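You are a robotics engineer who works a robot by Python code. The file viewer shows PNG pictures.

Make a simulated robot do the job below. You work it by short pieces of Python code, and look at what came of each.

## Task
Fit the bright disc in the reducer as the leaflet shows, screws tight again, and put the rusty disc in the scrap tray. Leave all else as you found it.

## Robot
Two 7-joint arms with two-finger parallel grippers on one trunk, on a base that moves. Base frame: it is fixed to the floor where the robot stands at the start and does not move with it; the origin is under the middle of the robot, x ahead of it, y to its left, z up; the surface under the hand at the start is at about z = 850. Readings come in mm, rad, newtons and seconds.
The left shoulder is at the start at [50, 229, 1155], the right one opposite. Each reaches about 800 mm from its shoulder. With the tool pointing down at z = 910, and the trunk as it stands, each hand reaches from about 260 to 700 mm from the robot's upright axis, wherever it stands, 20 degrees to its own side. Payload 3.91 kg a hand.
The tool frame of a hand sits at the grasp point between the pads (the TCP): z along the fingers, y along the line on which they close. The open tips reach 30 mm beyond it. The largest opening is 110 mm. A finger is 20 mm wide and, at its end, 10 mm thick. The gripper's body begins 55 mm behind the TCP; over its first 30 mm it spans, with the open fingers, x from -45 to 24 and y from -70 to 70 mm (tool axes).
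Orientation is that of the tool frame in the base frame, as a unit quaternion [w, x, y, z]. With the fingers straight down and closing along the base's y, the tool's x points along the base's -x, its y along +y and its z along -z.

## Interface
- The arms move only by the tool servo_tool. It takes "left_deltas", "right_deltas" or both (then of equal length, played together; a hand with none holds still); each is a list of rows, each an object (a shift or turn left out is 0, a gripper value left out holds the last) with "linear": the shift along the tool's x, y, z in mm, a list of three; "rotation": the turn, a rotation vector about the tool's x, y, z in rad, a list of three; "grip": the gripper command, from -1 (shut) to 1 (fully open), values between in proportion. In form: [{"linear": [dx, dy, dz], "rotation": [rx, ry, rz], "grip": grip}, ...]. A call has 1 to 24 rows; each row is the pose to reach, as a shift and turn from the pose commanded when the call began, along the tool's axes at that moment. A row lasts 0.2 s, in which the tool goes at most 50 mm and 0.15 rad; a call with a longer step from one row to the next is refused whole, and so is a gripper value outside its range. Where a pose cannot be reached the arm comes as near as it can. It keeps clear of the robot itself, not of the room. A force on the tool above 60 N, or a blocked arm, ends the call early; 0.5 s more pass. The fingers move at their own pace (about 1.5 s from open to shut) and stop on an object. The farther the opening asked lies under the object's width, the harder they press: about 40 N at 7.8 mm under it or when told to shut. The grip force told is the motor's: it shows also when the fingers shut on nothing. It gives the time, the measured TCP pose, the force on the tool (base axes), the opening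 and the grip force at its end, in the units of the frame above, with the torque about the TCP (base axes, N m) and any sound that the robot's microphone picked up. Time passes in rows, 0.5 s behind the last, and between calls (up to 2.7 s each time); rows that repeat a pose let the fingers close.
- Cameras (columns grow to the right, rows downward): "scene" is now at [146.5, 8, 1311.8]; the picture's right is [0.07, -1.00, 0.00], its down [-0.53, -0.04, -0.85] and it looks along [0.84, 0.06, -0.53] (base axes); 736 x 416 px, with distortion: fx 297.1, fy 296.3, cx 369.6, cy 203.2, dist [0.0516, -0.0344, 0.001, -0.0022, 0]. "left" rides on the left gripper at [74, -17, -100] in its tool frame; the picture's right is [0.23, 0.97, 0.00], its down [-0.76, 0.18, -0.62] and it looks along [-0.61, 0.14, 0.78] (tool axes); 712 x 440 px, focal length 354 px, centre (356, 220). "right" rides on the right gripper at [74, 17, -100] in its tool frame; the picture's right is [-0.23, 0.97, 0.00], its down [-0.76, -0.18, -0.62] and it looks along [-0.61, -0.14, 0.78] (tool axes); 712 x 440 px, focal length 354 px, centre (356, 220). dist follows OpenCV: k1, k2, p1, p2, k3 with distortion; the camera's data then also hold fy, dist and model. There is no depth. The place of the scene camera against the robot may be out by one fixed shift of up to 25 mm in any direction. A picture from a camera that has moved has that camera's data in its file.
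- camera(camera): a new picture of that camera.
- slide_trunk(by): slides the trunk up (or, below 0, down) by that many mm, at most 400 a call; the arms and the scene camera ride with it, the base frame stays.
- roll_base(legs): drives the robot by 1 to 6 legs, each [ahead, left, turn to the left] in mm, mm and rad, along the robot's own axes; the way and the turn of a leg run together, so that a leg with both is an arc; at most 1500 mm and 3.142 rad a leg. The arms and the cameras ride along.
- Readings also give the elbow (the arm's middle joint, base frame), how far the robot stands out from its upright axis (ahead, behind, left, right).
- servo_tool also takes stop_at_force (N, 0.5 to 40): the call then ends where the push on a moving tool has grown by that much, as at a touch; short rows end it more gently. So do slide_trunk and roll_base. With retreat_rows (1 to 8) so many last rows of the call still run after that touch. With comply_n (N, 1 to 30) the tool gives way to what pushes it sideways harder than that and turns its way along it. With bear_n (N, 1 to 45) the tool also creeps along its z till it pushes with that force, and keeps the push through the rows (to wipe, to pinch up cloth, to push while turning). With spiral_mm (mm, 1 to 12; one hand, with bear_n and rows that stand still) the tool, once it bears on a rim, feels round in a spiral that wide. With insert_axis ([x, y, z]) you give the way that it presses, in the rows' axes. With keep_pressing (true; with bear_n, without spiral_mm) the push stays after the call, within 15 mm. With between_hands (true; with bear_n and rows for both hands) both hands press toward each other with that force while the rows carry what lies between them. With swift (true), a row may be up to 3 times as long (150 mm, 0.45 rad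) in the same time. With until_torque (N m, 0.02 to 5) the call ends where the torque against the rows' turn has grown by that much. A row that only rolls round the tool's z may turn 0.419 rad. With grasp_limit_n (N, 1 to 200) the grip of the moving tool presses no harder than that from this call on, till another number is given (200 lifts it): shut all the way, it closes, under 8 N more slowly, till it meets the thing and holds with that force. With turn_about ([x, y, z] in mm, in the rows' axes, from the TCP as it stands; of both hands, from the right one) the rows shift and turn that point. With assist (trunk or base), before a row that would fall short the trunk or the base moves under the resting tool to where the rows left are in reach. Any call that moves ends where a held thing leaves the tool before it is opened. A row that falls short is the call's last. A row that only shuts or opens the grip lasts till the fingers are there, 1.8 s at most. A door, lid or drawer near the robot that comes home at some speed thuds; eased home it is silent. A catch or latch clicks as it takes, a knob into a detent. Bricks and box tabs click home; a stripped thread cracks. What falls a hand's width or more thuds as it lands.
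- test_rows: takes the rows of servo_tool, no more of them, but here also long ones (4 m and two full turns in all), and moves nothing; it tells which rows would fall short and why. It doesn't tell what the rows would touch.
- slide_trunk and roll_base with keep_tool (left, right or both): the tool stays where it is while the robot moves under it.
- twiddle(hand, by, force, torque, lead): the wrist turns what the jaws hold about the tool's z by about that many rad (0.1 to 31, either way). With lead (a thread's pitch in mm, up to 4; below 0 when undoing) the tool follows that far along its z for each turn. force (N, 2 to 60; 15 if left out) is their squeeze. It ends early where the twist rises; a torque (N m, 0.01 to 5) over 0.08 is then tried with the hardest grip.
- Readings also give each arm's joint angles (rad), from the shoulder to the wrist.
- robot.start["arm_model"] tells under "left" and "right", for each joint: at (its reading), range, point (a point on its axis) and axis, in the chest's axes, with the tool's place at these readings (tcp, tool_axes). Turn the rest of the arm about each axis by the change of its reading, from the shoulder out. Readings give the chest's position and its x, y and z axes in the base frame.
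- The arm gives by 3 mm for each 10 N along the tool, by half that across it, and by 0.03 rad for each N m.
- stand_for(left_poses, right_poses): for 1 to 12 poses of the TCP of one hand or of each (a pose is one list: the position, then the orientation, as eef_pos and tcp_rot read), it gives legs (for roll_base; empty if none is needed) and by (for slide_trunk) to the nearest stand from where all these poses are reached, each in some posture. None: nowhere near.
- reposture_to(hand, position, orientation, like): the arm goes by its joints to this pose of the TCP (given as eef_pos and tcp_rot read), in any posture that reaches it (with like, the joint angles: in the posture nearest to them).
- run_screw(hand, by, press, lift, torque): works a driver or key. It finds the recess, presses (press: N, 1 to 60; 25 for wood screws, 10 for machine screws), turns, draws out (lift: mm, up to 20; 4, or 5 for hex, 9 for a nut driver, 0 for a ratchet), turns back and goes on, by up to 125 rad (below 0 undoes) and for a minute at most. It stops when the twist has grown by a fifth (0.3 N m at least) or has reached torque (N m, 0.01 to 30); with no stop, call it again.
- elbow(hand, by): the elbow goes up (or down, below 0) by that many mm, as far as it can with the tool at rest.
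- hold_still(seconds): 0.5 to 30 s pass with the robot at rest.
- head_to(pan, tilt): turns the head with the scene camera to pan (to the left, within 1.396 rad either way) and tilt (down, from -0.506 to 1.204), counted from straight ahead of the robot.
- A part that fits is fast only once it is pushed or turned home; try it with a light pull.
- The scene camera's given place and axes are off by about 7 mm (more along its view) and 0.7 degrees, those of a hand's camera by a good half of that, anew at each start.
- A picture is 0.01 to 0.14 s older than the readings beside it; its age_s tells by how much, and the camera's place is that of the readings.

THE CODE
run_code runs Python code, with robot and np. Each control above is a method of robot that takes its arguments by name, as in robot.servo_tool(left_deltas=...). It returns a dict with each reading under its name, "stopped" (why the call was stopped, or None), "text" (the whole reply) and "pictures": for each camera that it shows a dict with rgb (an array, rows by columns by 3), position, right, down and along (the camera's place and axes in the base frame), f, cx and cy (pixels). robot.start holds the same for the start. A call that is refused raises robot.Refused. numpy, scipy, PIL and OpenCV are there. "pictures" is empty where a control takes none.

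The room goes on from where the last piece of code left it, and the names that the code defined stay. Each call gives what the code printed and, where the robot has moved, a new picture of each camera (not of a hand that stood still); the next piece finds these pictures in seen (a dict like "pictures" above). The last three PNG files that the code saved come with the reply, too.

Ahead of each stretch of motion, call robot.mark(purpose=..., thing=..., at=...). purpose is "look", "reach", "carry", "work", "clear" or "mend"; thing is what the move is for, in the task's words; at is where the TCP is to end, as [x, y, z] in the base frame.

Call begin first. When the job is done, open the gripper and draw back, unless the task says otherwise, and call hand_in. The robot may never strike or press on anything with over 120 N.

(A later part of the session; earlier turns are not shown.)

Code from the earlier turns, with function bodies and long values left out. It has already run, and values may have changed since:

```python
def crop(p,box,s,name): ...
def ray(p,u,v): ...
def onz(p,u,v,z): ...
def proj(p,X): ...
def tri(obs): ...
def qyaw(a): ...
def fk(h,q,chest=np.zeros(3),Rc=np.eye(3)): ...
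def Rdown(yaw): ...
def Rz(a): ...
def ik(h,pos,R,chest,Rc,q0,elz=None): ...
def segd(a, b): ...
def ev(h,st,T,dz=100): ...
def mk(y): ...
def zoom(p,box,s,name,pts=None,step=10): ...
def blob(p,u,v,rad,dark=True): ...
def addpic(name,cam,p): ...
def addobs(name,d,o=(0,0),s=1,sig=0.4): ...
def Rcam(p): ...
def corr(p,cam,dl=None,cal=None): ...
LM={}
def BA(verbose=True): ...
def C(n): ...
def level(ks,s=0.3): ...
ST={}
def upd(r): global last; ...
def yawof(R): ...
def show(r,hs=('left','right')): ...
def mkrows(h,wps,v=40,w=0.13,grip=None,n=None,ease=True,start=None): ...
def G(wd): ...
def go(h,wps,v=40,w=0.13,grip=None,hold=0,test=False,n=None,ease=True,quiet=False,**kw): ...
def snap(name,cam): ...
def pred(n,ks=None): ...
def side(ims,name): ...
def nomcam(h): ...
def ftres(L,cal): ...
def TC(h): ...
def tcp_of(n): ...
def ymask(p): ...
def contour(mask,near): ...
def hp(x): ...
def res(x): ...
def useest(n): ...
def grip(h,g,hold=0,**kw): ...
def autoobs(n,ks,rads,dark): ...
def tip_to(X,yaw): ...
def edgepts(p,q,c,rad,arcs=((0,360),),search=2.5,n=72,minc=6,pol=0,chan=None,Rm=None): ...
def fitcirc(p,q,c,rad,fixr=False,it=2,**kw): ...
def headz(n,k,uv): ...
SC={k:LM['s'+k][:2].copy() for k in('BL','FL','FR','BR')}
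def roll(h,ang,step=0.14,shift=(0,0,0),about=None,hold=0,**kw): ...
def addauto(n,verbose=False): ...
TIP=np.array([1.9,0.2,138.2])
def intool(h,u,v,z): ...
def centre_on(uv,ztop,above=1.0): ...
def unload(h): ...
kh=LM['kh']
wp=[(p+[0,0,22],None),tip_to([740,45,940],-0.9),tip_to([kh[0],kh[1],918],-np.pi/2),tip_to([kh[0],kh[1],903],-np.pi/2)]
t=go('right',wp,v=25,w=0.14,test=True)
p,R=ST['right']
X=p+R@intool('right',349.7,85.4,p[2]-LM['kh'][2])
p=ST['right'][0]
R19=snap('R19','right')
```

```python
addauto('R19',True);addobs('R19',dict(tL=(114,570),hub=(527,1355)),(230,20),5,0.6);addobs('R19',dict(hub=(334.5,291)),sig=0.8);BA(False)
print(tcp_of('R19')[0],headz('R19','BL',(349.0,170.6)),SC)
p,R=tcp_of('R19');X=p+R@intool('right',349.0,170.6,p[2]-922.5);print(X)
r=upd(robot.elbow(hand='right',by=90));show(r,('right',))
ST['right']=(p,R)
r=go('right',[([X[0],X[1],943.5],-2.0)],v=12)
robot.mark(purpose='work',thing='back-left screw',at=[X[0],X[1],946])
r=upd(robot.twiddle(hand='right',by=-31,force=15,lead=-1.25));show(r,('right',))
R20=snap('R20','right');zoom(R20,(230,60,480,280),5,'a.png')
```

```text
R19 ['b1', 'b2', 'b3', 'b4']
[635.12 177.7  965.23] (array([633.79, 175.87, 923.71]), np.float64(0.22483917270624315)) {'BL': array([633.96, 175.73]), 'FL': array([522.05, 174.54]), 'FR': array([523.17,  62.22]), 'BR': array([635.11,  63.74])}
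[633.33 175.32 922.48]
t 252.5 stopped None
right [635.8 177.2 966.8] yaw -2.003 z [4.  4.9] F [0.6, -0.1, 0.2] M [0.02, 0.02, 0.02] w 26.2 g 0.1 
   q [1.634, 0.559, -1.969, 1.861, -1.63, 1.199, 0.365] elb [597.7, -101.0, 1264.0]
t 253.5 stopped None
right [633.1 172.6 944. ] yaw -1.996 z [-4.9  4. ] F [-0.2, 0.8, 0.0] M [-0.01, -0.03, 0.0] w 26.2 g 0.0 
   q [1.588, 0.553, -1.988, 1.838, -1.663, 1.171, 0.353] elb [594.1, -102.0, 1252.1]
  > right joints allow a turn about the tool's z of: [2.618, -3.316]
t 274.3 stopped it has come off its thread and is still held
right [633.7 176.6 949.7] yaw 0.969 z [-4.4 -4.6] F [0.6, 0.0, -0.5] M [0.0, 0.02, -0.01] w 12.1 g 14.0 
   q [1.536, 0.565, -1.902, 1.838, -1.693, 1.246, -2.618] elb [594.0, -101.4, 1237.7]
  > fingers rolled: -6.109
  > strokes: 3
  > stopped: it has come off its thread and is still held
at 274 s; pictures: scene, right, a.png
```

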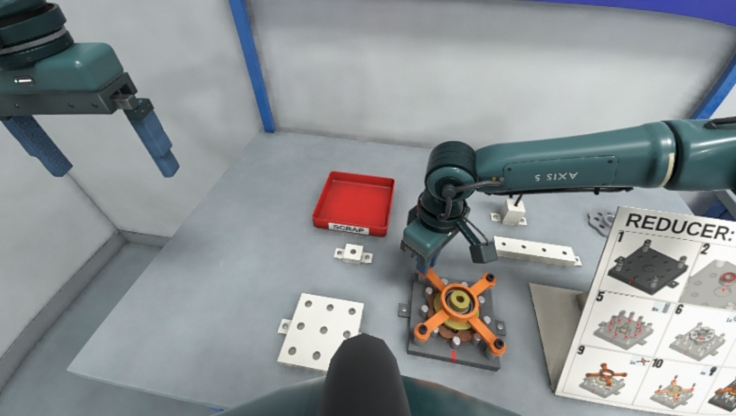

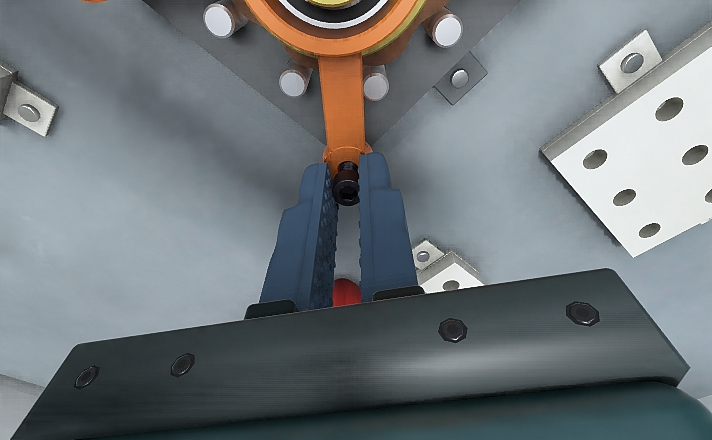

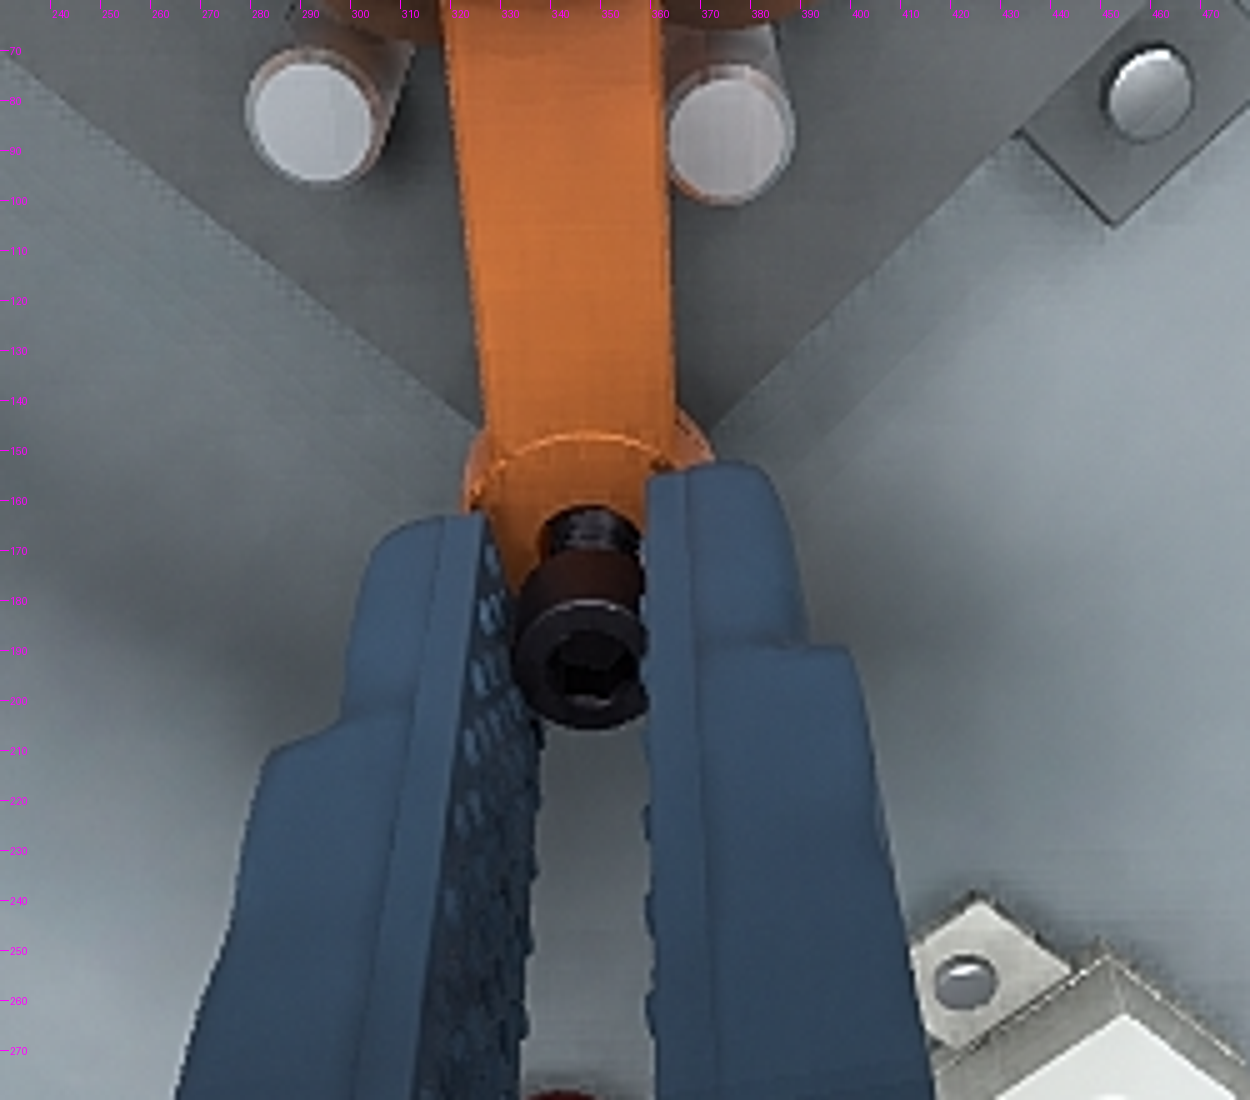

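```python
def leave_screw():
    r=upd(robot.servo_tool(right_deltas=[{'linear':[0,0,2]},{'linear':[0,0,4]},{'linear':[0,0,4],'grip':G(26)},{'linear':[0,0,4]},{'linear':[0,0,4]}]));show(r,('right',))
robot.mark(purpose='clear',thing='back-left screw',at=[*SC['BL'],970])
leave_screw();p=ST['right'][0]
robot.mark(purpose='reach',thing='front-left screw',at=[*SC['FL'],960])
r=go('right',[(p+[0,0,28],None),([560,178,978],-1.2),([*SC['FL'],968],-1.9),([*SC['FL'],960],-2.0)],v=25,w=0.145)
R21=snap('R21','right');zoom(R21,(230,20,620,260),4,'a.png',list(pred('R21').values()))
```

```text
t 275.6 stopped None
right [633.5 176.2 945.4] yaw 0.969 z [-4.4 -4.6] F [-0.4, -0.3, 0.2] M [-0.01, -0.04, 0.01] w 25.7 g 0.0 
   q [1.529, 0.564, -1.904, 1.833, -1.698, 1.241, -2.618] elb [593.2, -103.5, 1237.1]
  > right joints allow a turn about the tool's z of: [5.934, -0.349]
t 280.8 stopped None
right [521.9 175.4 961.4] yaw -1.998 z [ 5.5 -1.2] F [-0.4, -0.2, -0.5] M [0.0, 0.01, -0.03] w 25.7 g 0.1 
   q [1.393, 0.599, -1.785, 2.211, -1.883, 1.412, 0.71] elb [585.8, -115.0, 1202.8]
  > right joints allow a turn about the tool's z of: [2.618, -3.84]
at 281 s; pictures: scene, right, a.png
```

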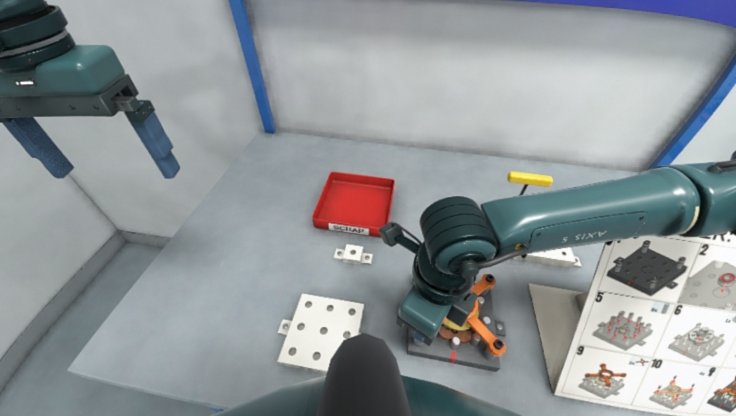

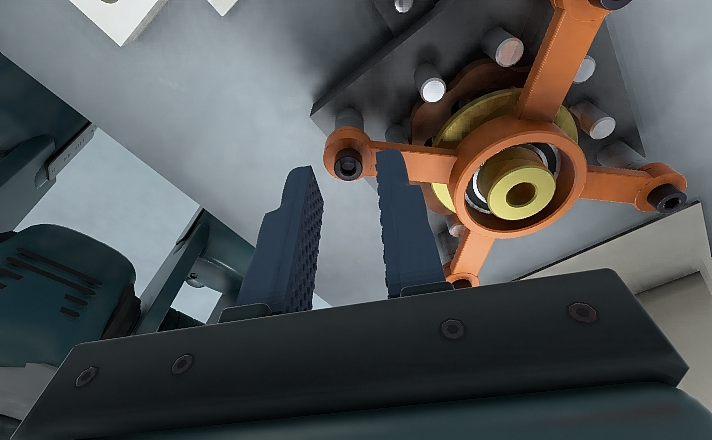

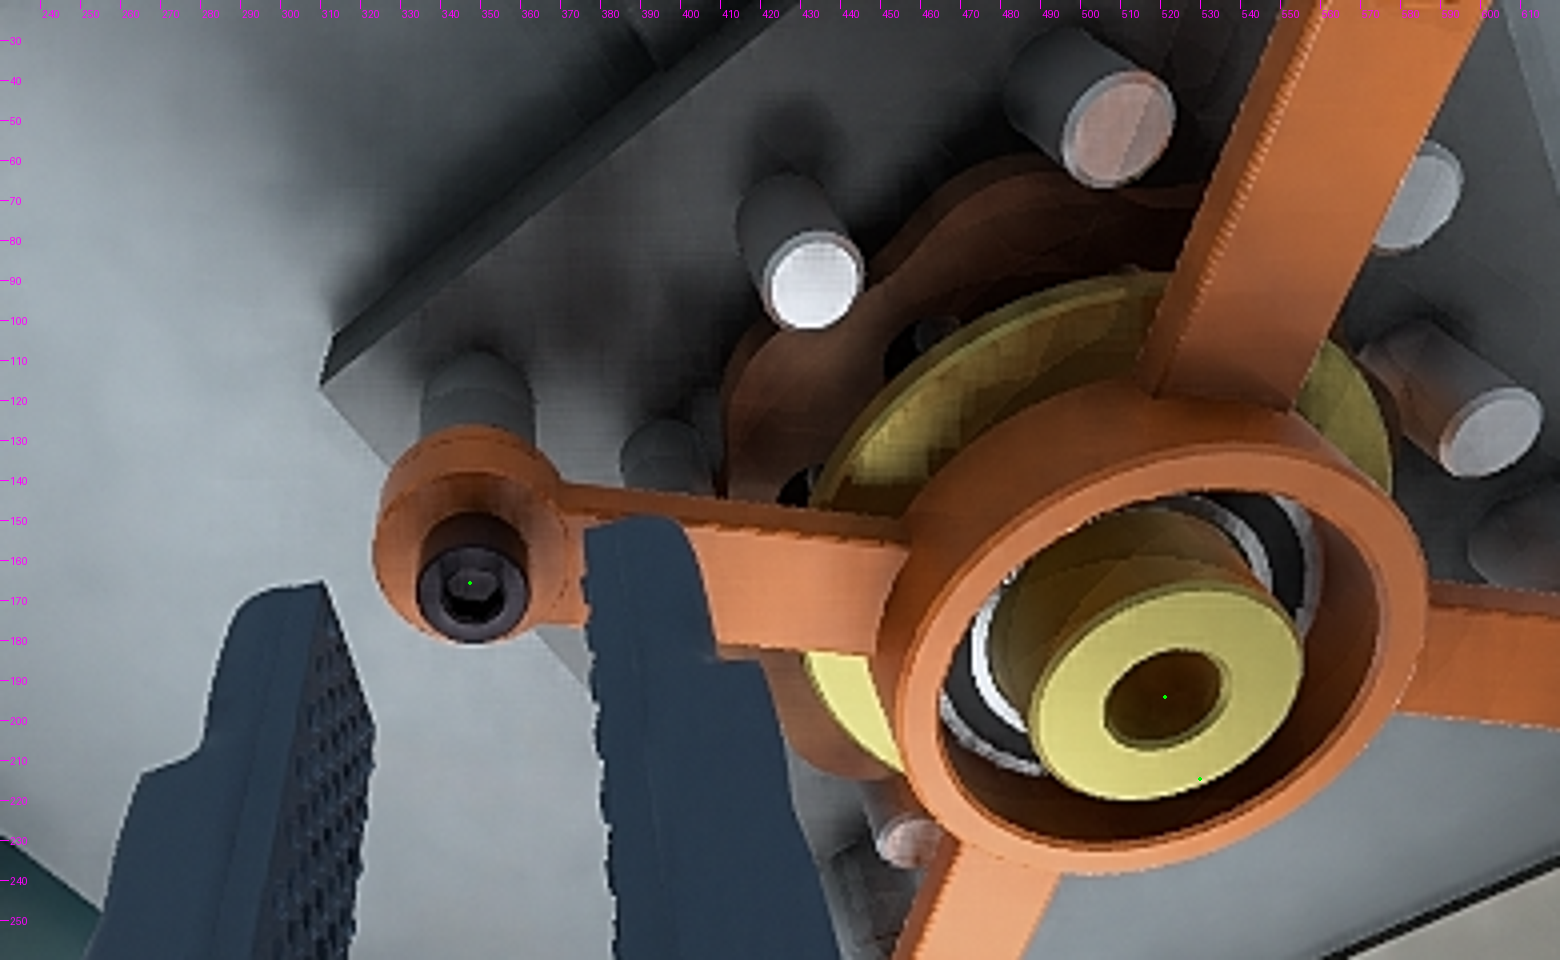

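```python
def spin_out(name,uv,ztop,yaw,el=0):
    p,R=ST['right'];X=p+R@intool('right',*uv,p[2]-ztop);print('head',X)
    if el:
        r=upd(robot.elbow(hand='right',by=el));ST['right']=(p,R)
    r=go('right',[([X[0],X[1],ztop+23.2],yaw)],v=12)
    robot.mark(purpose='work',thing=name,at=[X[0],X[1],ztop+28])
    r=upd(robot.twiddle(hand='right',by=-31,force=15,lead=-1.25));show(r,('right',));return r
r=spin_out('front-left screw',(348.0,168.5),918.8,-2.0,70)
R22=snap('R22','right');zoom(R22,(280,110,420,240),7,'a.png')
```

```text
head [520.46 173.95 918.79]
t 283.0 stopped None
right [522.  173.2 943.9] yaw -1.996 z [-6.6  2.9] F [-0.6, -0.7, 7.3] M [-0.14, -0.1, -0.01] w 25.6 g 0.1 
   q [1.607, 0.52, -2.07, 2.194, -1.834, 1.161, 0.773] elb [599.4, -92.5, 1255.8]
  > right joints allow a turn about the tool's z of: [2.269, -3.84]
t 352.4 stopped None
right [522.6 174.6 949.2] yaw 1.496 z [-11.4  -2.4] F [0.2, -0.3, 0.5] M [0.01, 0.0, 0.01] w 20.2 g 0.1 
   q [1.426, 0.585, -1.862, 2.189, -1.88, 1.344, -2.782] elb [591.9, -109.7, 1213.4]
  > fingers rolled: -19.199
  > strokes: 7
at 352 s; pictures: scene, right, a.png
```

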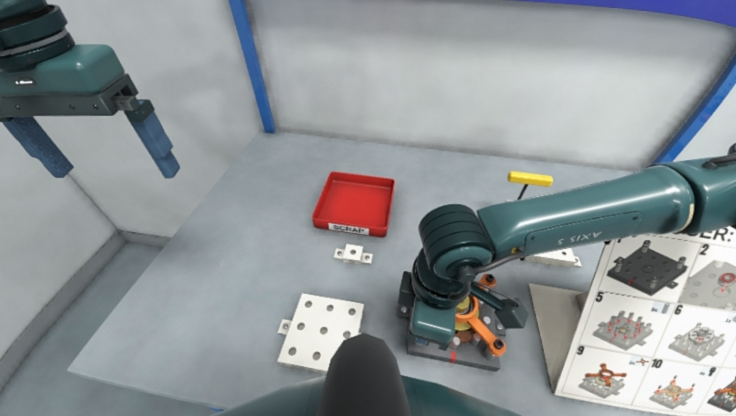

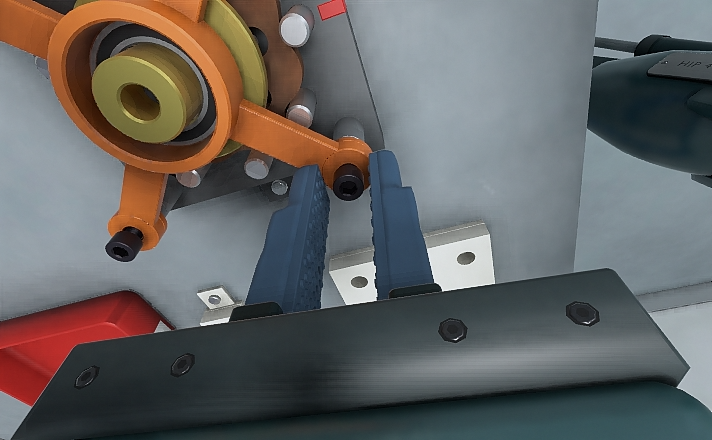

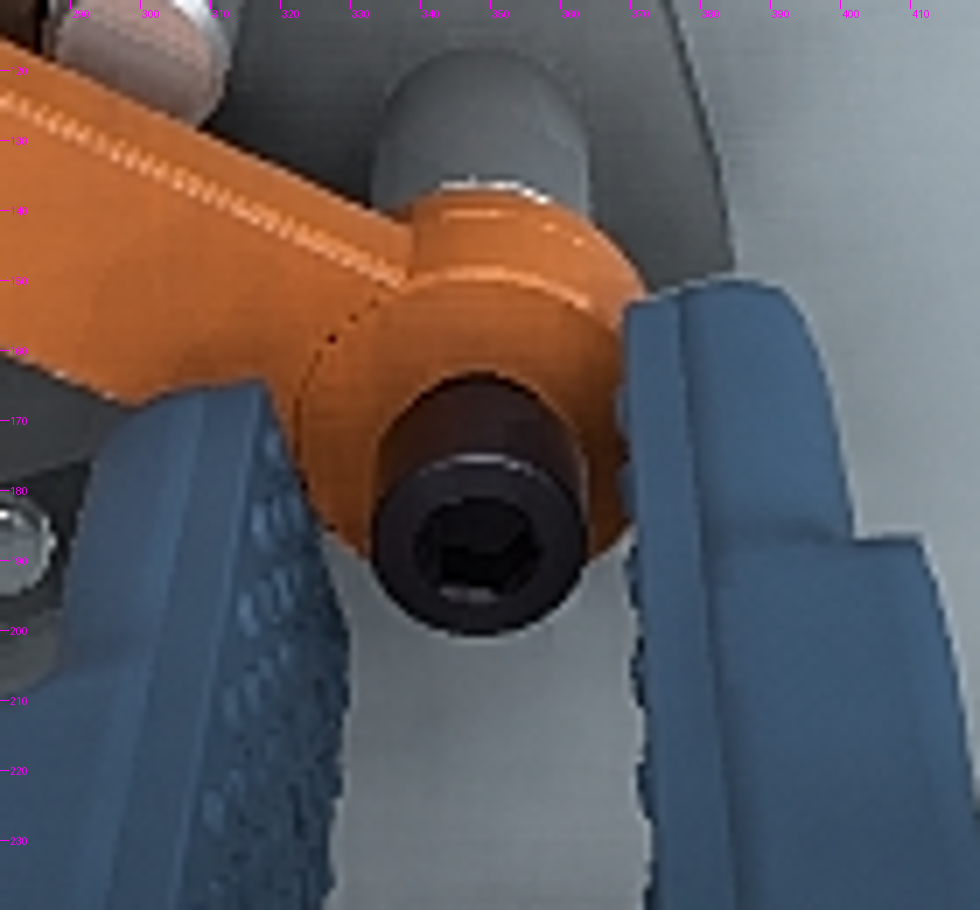

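```python
r=upd(robot.twiddle(hand='right',by=-12,force=15,lead=-1.25));show(r,('right',))
R23=snap('R23','right');zoom(R23,(280,110,420,240),7,'a.png')
```

```text
t 379.2 stopped it has come off its thread and is still held
right [520.7 174.4 953.9] yaw 1.327 z [-9.1 -4.6] F [0.2, 0.1, -0.9] M [-0.01, 0.0, 0.02] w 11.9 g 12.6 
   q [1.367, 0.6, -1.782, 2.201, -1.894, 1.414, -2.625] elb [587.1, -113.5, 1198.3]
  > fingers rolled: -6.109
  > strokes: 3
  > stopped: it has come off its thread and is still held
at 379 s; pictures: scene, right, a.png
```

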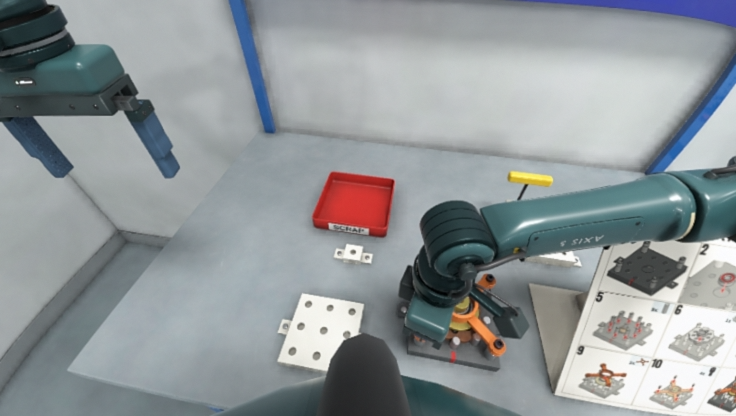

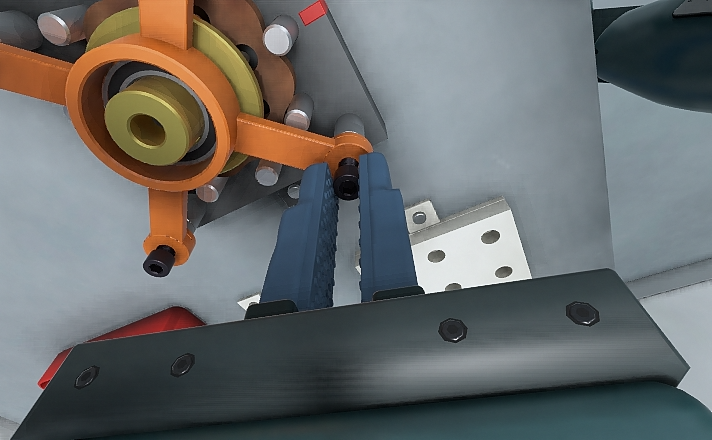

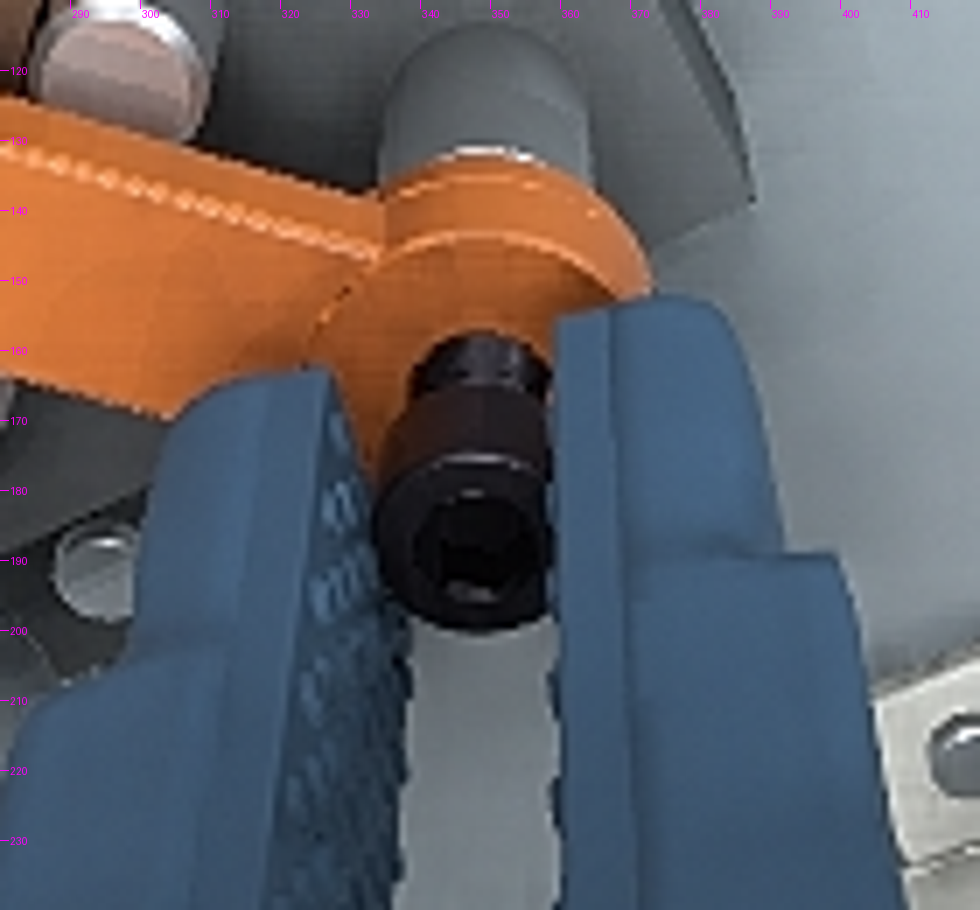

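```python
robot.mark(purpose='clear',thing='front-left screw',at=[*SC['FL'],975])
leave_screw();p=ST['right'][0]
robot.mark(purpose='reach',thing='front-right screw',at=[*SC['FR'],960])
r=go('right',[(p+[0,0,24],None),([520,90,975],-1.2),([*SC['FR'],968],-1.7),([*SC['FR'],960],-1.8)],v=25,w=0.148)
R24=snap('R24','right');zoom(R24,(280,100,420,230),7,'a.png',list(pred('R24').values()))
```

```text
t 380.5 stopped None
right [521.4 172.9 950.4] yaw 1.327 z [-9.1 -4.6] F [-0.3, 0.8, -0.1] M [0.0, 0.01, 0.01] w 25.6 g 0.1 
   q [1.36, 0.6, -1.789, 2.196, -1.904, 1.408, -2.627] elb [582.0, -113.6, 1197.7]
  > right joints allow a turn about the tool's z of: [5.934, -0.349]
t 385.7 stopped None
right [524.   63.2 959.9] yaw -1.803 z [0.7 5.6] F [-0.8, -0.5, 1.6] M [-0.03, 0.03, -0.01] w 25.6 g 0.1 
   q [1.112, 1.059, -1.527, 2.4, -1.99, 1.492, 0.215] elb [499.7, -235.5, 1178.1]
  > right joints allow a turn about the tool's z of: [2.793, -3.316]
at 386 s; pictures: scene, right, a.png
```

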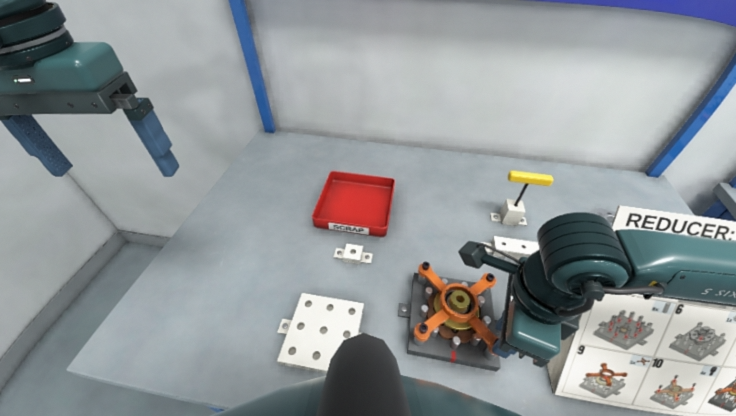

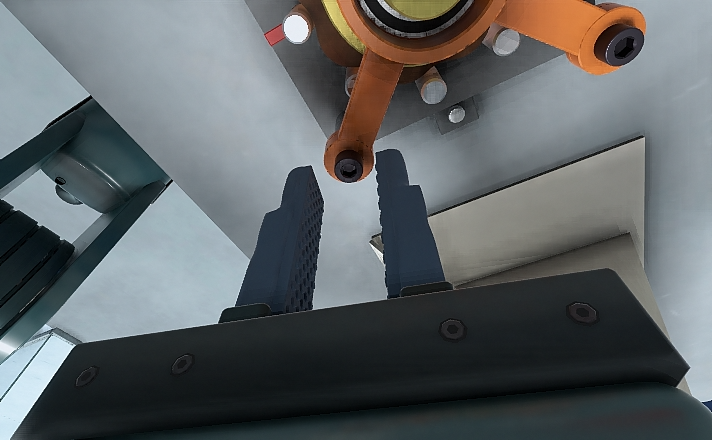

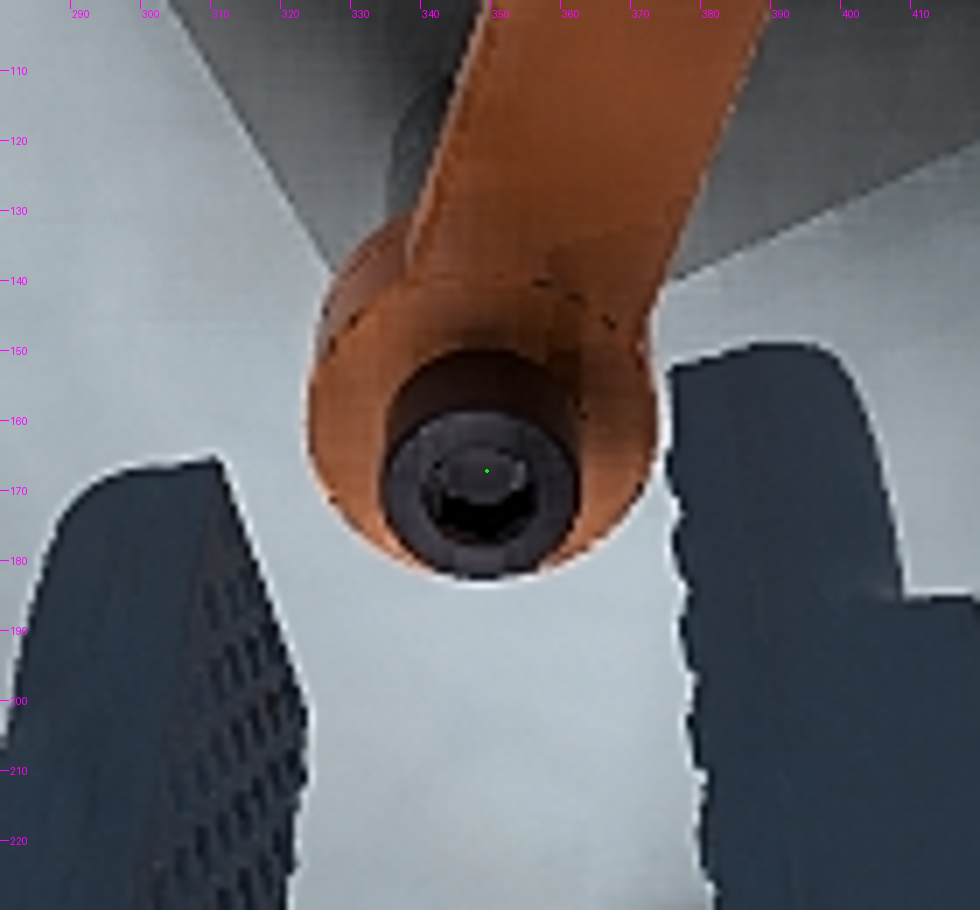

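```python
def spin_out(name,uv,ztop,yaw,el=0):
    p,R=ST['right'];X=p+R@intool('right',*uv,p[2]-ztop);print('head',X)
    if el:
        r=upd(robot.elbow(hand='right',by=el));ST['right']=(p,R)
    r=go('right',[([X[0],X[1],945.0],yaw)],v=12)
    robot.mark(purpose='work',thing=name,at=[X[0],X[1],953])
    r=upd(robot.twiddle(hand='right',by=-31,force=15,lead=-1.25));show(r,('right',))
    if r['stopped'] is None:
        r=upd(robot.twiddle(hand='right',by=-12,force=15,lead=-1.25));show(r,('right',))
    return r
r=spin_out('front-right screw',(348.7,170.7),920,-1.8,70)
R25=snap('R25','right');zoom(R25,(280,110,420,240),7,'a.png')
```

```text
head [523.17  61.96 919.99]
t 388.1 stopped None
right [522.7  62.1 944.6] yaw -1.793 z [ 5.  -6.3] F [-0.8, 0.3, 0.3] M [0.0, 0.03, 0.01] w 25.6 g 0.1 
   q [1.595, 0.977, -2.112, 2.382, -1.958, 1.218, 0.326] elb [532.2, -215.0, 1245.8]
  > right joints allow a turn about the tool's z of: [2.793, -3.491]
t 456.1 stopped None
right [524.8  62.2 948. ] yaw 1.358 z [ 5.9 15. ] F [0.8, 0.3, -0.6] M [-0.02, -0.01, 0.02] w 19.8 g 0.1 
   q [1.077, 1.068, -1.518, 2.393, -2.016, 1.471, -2.962] elb [494.1, -237.0, 1174.3]
  > fingers rolled: -18.85
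  > strokes: 7
t 482.6 stopped it has come off its thread and is still held
right [522.5  62.2 954.3] yaw 1.018 z [ 3.7 18.1] F [-0.4, 0.4, -0.1] M [0.03, 0.02, -0.02] w 11.9 g 12.2 
   q [0.956, 1.07, -1.37, 2.405, -2.023, 1.532, -2.648] elb [485.4, -241.0, 1158.3]
  > fingers rolled: -5.934
  > strokes: 3
  > stopped: it has come off its thread and is still held
at 483 s; pictures: scene, right, a.png
```

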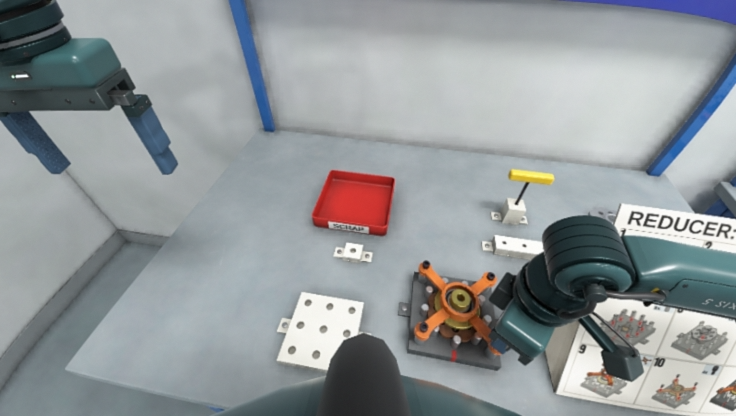

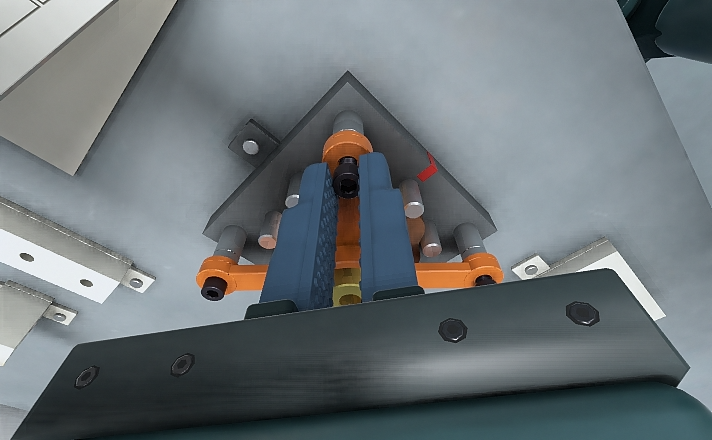

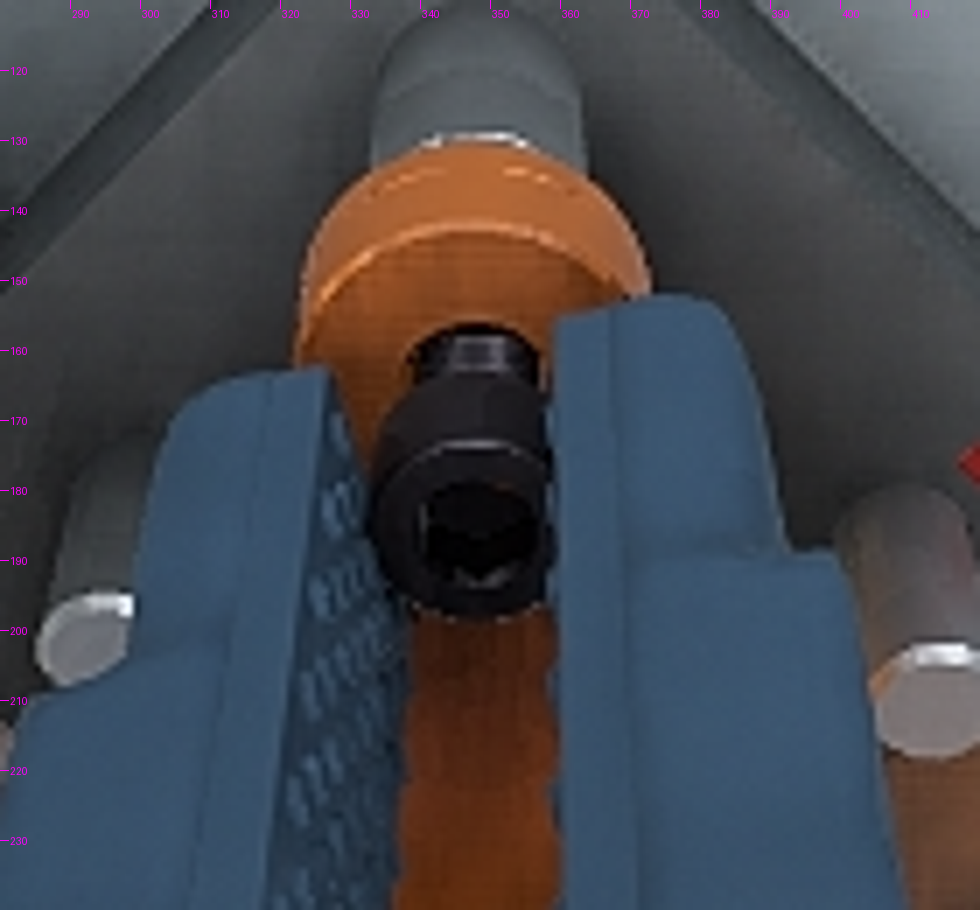

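```python
robot.mark(purpose='clear',thing='front-right screw',at=[*SC['FR'],975])
leave_screw();p,R=ST['right']
robot.mark(purpose='reach',thing='back-right screw',at=[*SC['BR'],960])
r=go('right',[(p+[0,0,26],None),([545,68,978],-1.0)],v=25,w=0.148)
r=upd(robot.elbow(hand='right',by=110));show(r,('right',))
r=go('right',[([*SC['BR'],972],-2.8),([*SC['BR'],960],-2.9)],v=25,w=0.148)
R26=snap('R26','right');zoom(R26,(280,100,420,230),7,'a.png',list(pred('R26').values()))
```

```text
t 483.8 stopped None
right [522.6  60.8 950.5] yaw 1.015 z [ 5.4 19. ] F [0.0, -0.9, -0.4] M [0.01, -0.03, 0.04] w 26.5 g 0.1 
   q [0.949, 1.068, -1.375, 2.398, -2.033, 1.525, -2.649] elb [486.4, -239.0, 1157.6]
  > right joints allow a turn about the tool's z of: [5.934, -0.349]
t 487.7 stopped None
right [545.2  69.3 978.4] yaw -0.999 z [1.  1.8] F [0.2, 0.1, -0.3] M [0.01, 0.03, -0.02] w 26.5 g 0.1 
   q [0.86, 0.99, -1.131, 2.351, -1.96, 1.7, -0.693] elb [488.2, -227.0, 1138.3]
  > right joints allow a turn about the tool's z of: [3.84, -2.269]
t 489.4 stopped None
right [545.   69.3 978.5] yaw -0.999 z [1.  1.8] F [-0.6, -0.5, 0.2] M [0.02, 0.0, -0.05] w 26.5 g 0.0 
   q [1.611, 1.004, -1.95, 2.353, -1.806, 1.309, -0.567] elb [526.4, -221.9, 1251.5]
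t 492.7 stopped None
right [635.5  63.8 959.1] yaw -2.901 z [-2.  -0.2] F [0.5, -0.3, -0.2] M [0.0, 0.0, -0.02] w 26.5 g 0.1 
   q [1.501, 0.953, -1.824, 2.012, -1.744, 1.311, 1.047] elb [537.5, -208.7, 1232.9]
  > right joints allow a turn about the tool's z of: [1.92, -4.014]
at 493 s; pictures: scene, right, a.png
```

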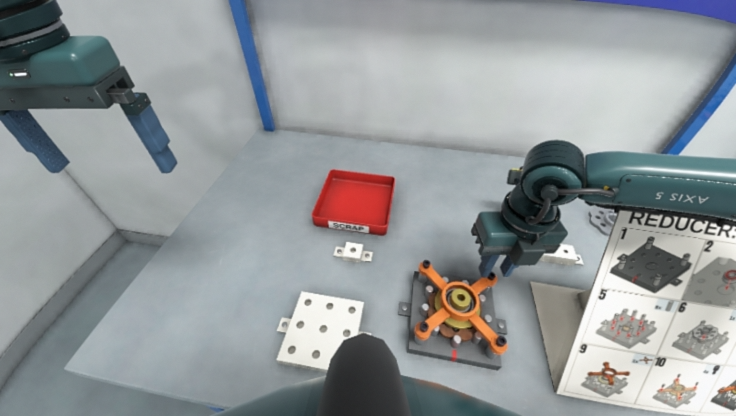

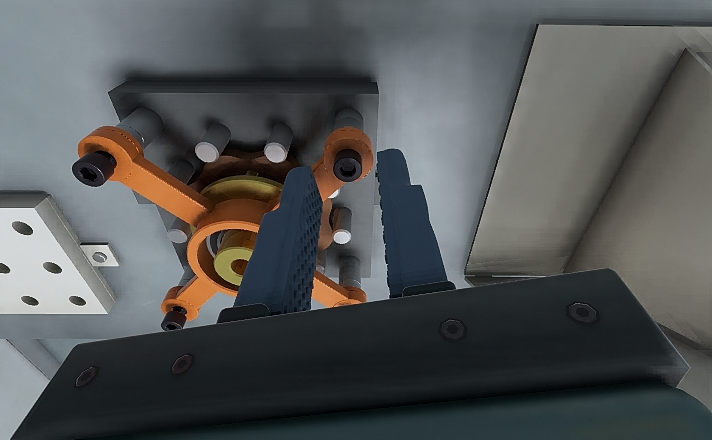

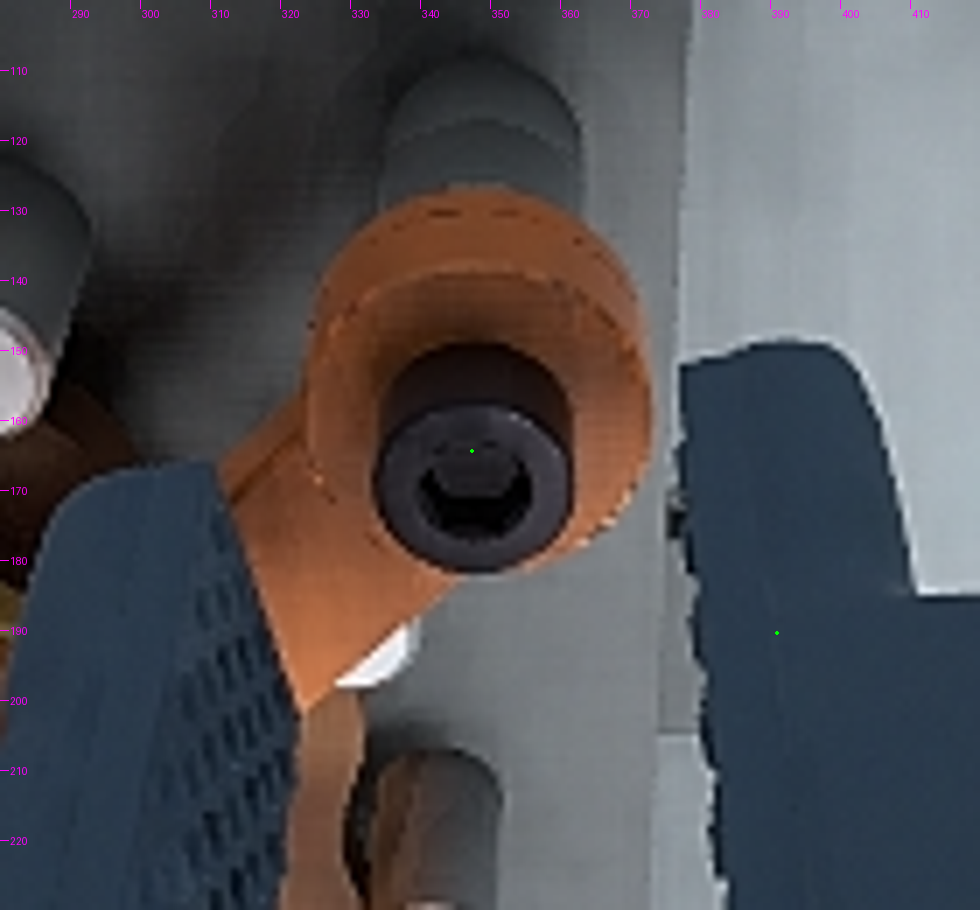

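```python
p,R=ST['right'];X=p+R@intool('right',347.7,169.9,p[2]-920);print(X)
r=go('right',[([X[0],X[1],945.0],-2.9)],v=12)
robot.mark(purpose='work',thing='back-right screw',at=[X[0],X[1],950])
def stroke(ang,lead_mm,back=True,gw=9.3,ow=21,**kw):
    N=8;rows=[{'grip':G(gw)}]
    rows+=[{'rotation':[0,0,ang*(i+1)/N],'grip':G(gw)} for i in range(N)]+[{'rotation':[0,0,ang],'grip':G(gw)}]
    if back:
        rows+=[{'rotation':[0,0,ang],'grip':G(ow)}]
        rows+=[{'rotation':[0,0,ang*(N-1-i)/N],'grip':G(ow)} for i in range(N)]+[{'linear':[0,0,lead_mm],'grip':G(ow)}]
    return upd(robot.servo_tool(right_deltas=rows,**kw))
r=stroke(-3.1,-0.6);show(r,('right',))
R27=snap('R27','right');zoom(R27,(280,110,420,240),7,'a.png')
```

```text
[634.6   64.33 920.  ]
t 493.6 stopped None
right [635.3  63.6 945.7] yaw -2.899 z [-3.7 -2.5] F [0.4, -0.2, -0.4] M [-0.04, 0.01, -0.01] w 26.5 g 0.1 
   q [1.471, 0.937, -1.848, 1.993, -1.777, 1.274, 1.051] elb [540.5, -202.7, 1229.4]
  > right joints allow a turn about the tool's z of: [1.92, -4.014]
t 498.9 stopped None
right [634.5  64.9 947.4] yaw -2.901 z [0. 0.] F [-0.3, 0.1, 0.1] M [-0.02, -0.02, -0.02] w 21.1 g 0.1 
   q [1.497, 0.941, -1.866, 2.002, -1.765, 1.269, 1.056] elb [536.2, -205.2, 1227.1]
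  > right joints allow a turn about the tool's z of: [1.92, -4.014]
at 499 s; pictures: scene, right, a.png
```

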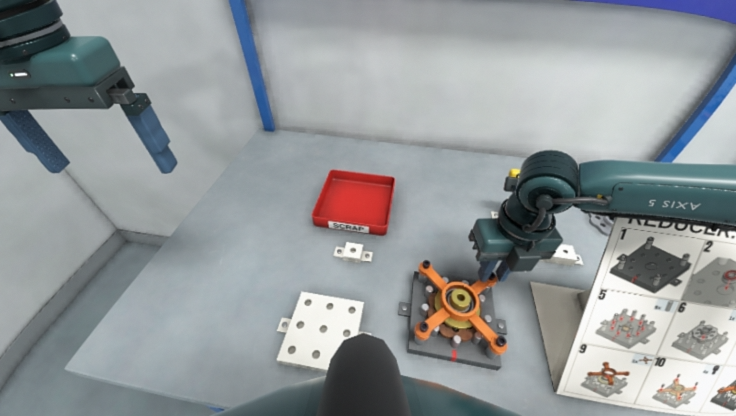

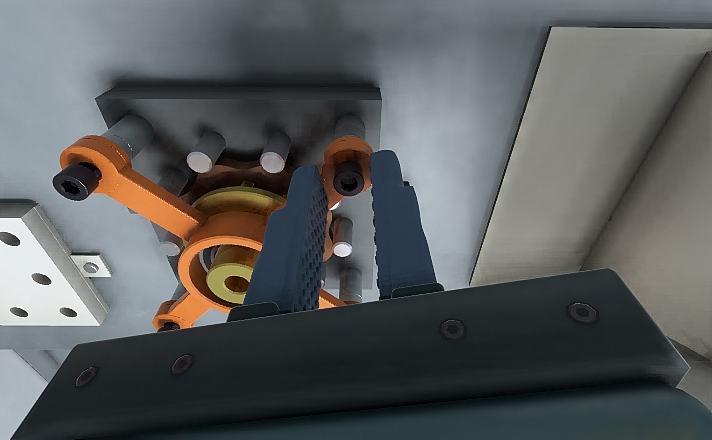

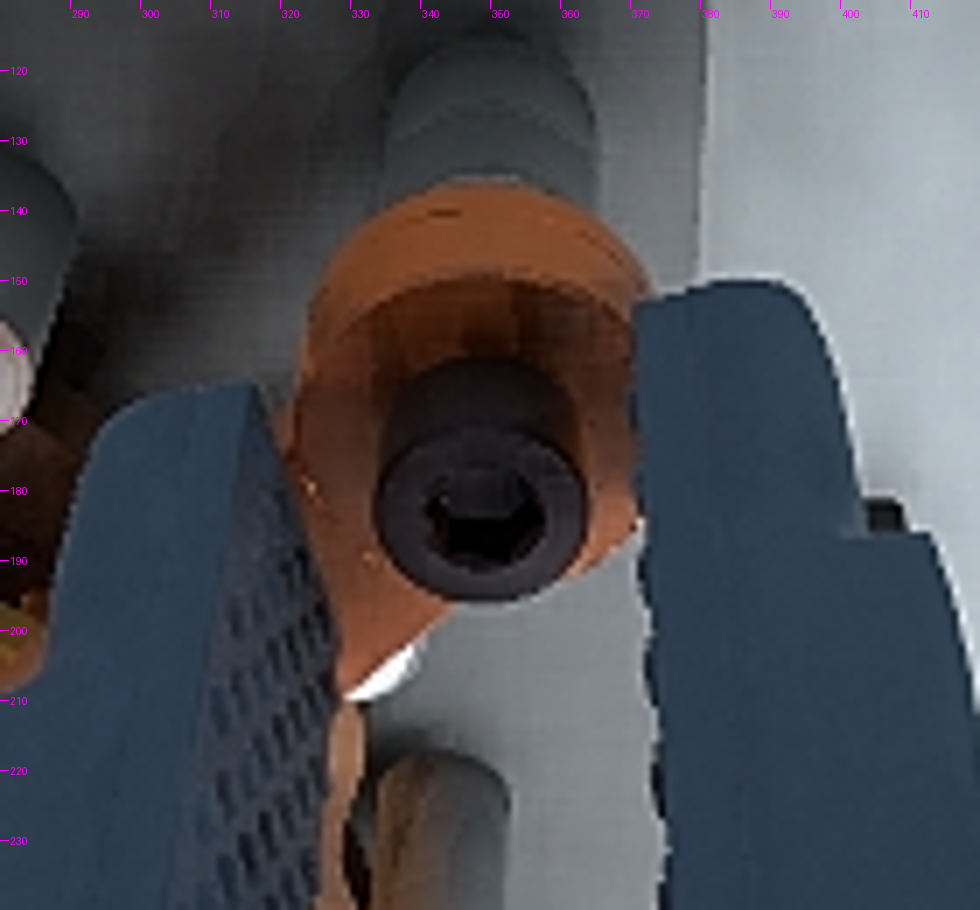

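```python
for i in range(7):
    r=stroke(-3.1,-0.6)
    print(i,r['stopped'],r['right_eef_pos'],r['right_elbow'])
    if r['stopped']: break
R28=snap('R28','right');zoom(R28,(280,110,420,240),7,'a.png')
if not r['stopped']:
    r=stroke(-3.1,0,back=False);show(r,('right',))
    r=upd(robot.servo_tool(right_deltas=[{'linear':[0,0,-1.5]},{'linear':[0,0,-3]},{'linear':[0,0,-3]},{'linear':[0,0,-3]}],stop_at_force=5));show(r,('right',))
    R29=snap('R29','right');zoom(R29,(280,110,420,240),7,'b.png')
```

```text
0 None [634.4, 62.6, 947.6] [537.6, -208.7, 1224.8]
1 None [634.1, 63.0, 948.1] [538.4, -207.0, 1231.1]
2 None [635.4, 63.3, 948.2] [538.0, -205.7, 1224.6]
3 None [635.4, 63.7, 948.7] [536.4, -208.0, 1228.5]
4 None [635.7, 63.9, 949.0] [537.4, -208.5, 1228.2]
5 None [633.9, 64.4, 950.0] [537.0, -208.5, 1226.5]
6 None [634.1, 64.3, 949.8] [537.4, -206.1, 1231.7]
t 535.0 stopped None
right [635.6  64.  950.8] yaw 0.206 z [ 6.2 -1.4] F [3.2, -0.3, -0.3] M [0.02, -0.05, 0.0] w 12.6 g 14.2 
   q [1.606, 0.92, -1.993, 2.007, -1.731, 1.203, -2.037] elb [544.3, -202.5, 1251.7]
  > right joints allow a turn about the tool's z of: [5.061, -0.873]
t 535.9 stopped None
right [635.1  62.2 951.9] yaw 0.204 z [ 0.2 -2. ] F [0.6, 0.7, 0.6] M [0.0, -0.02, 0.02] w 12.6 g 14.5 
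   q [1.609, 0.922, -1.991, 2.011, -1.724, 1.21, -2.033] elb [542.7, -201.0, 1252.7]
  > right joints allow a turn about the tool's z of: [5.061, -0.873]
at 536 s; pictures: scene, right, a.png, b.png
```

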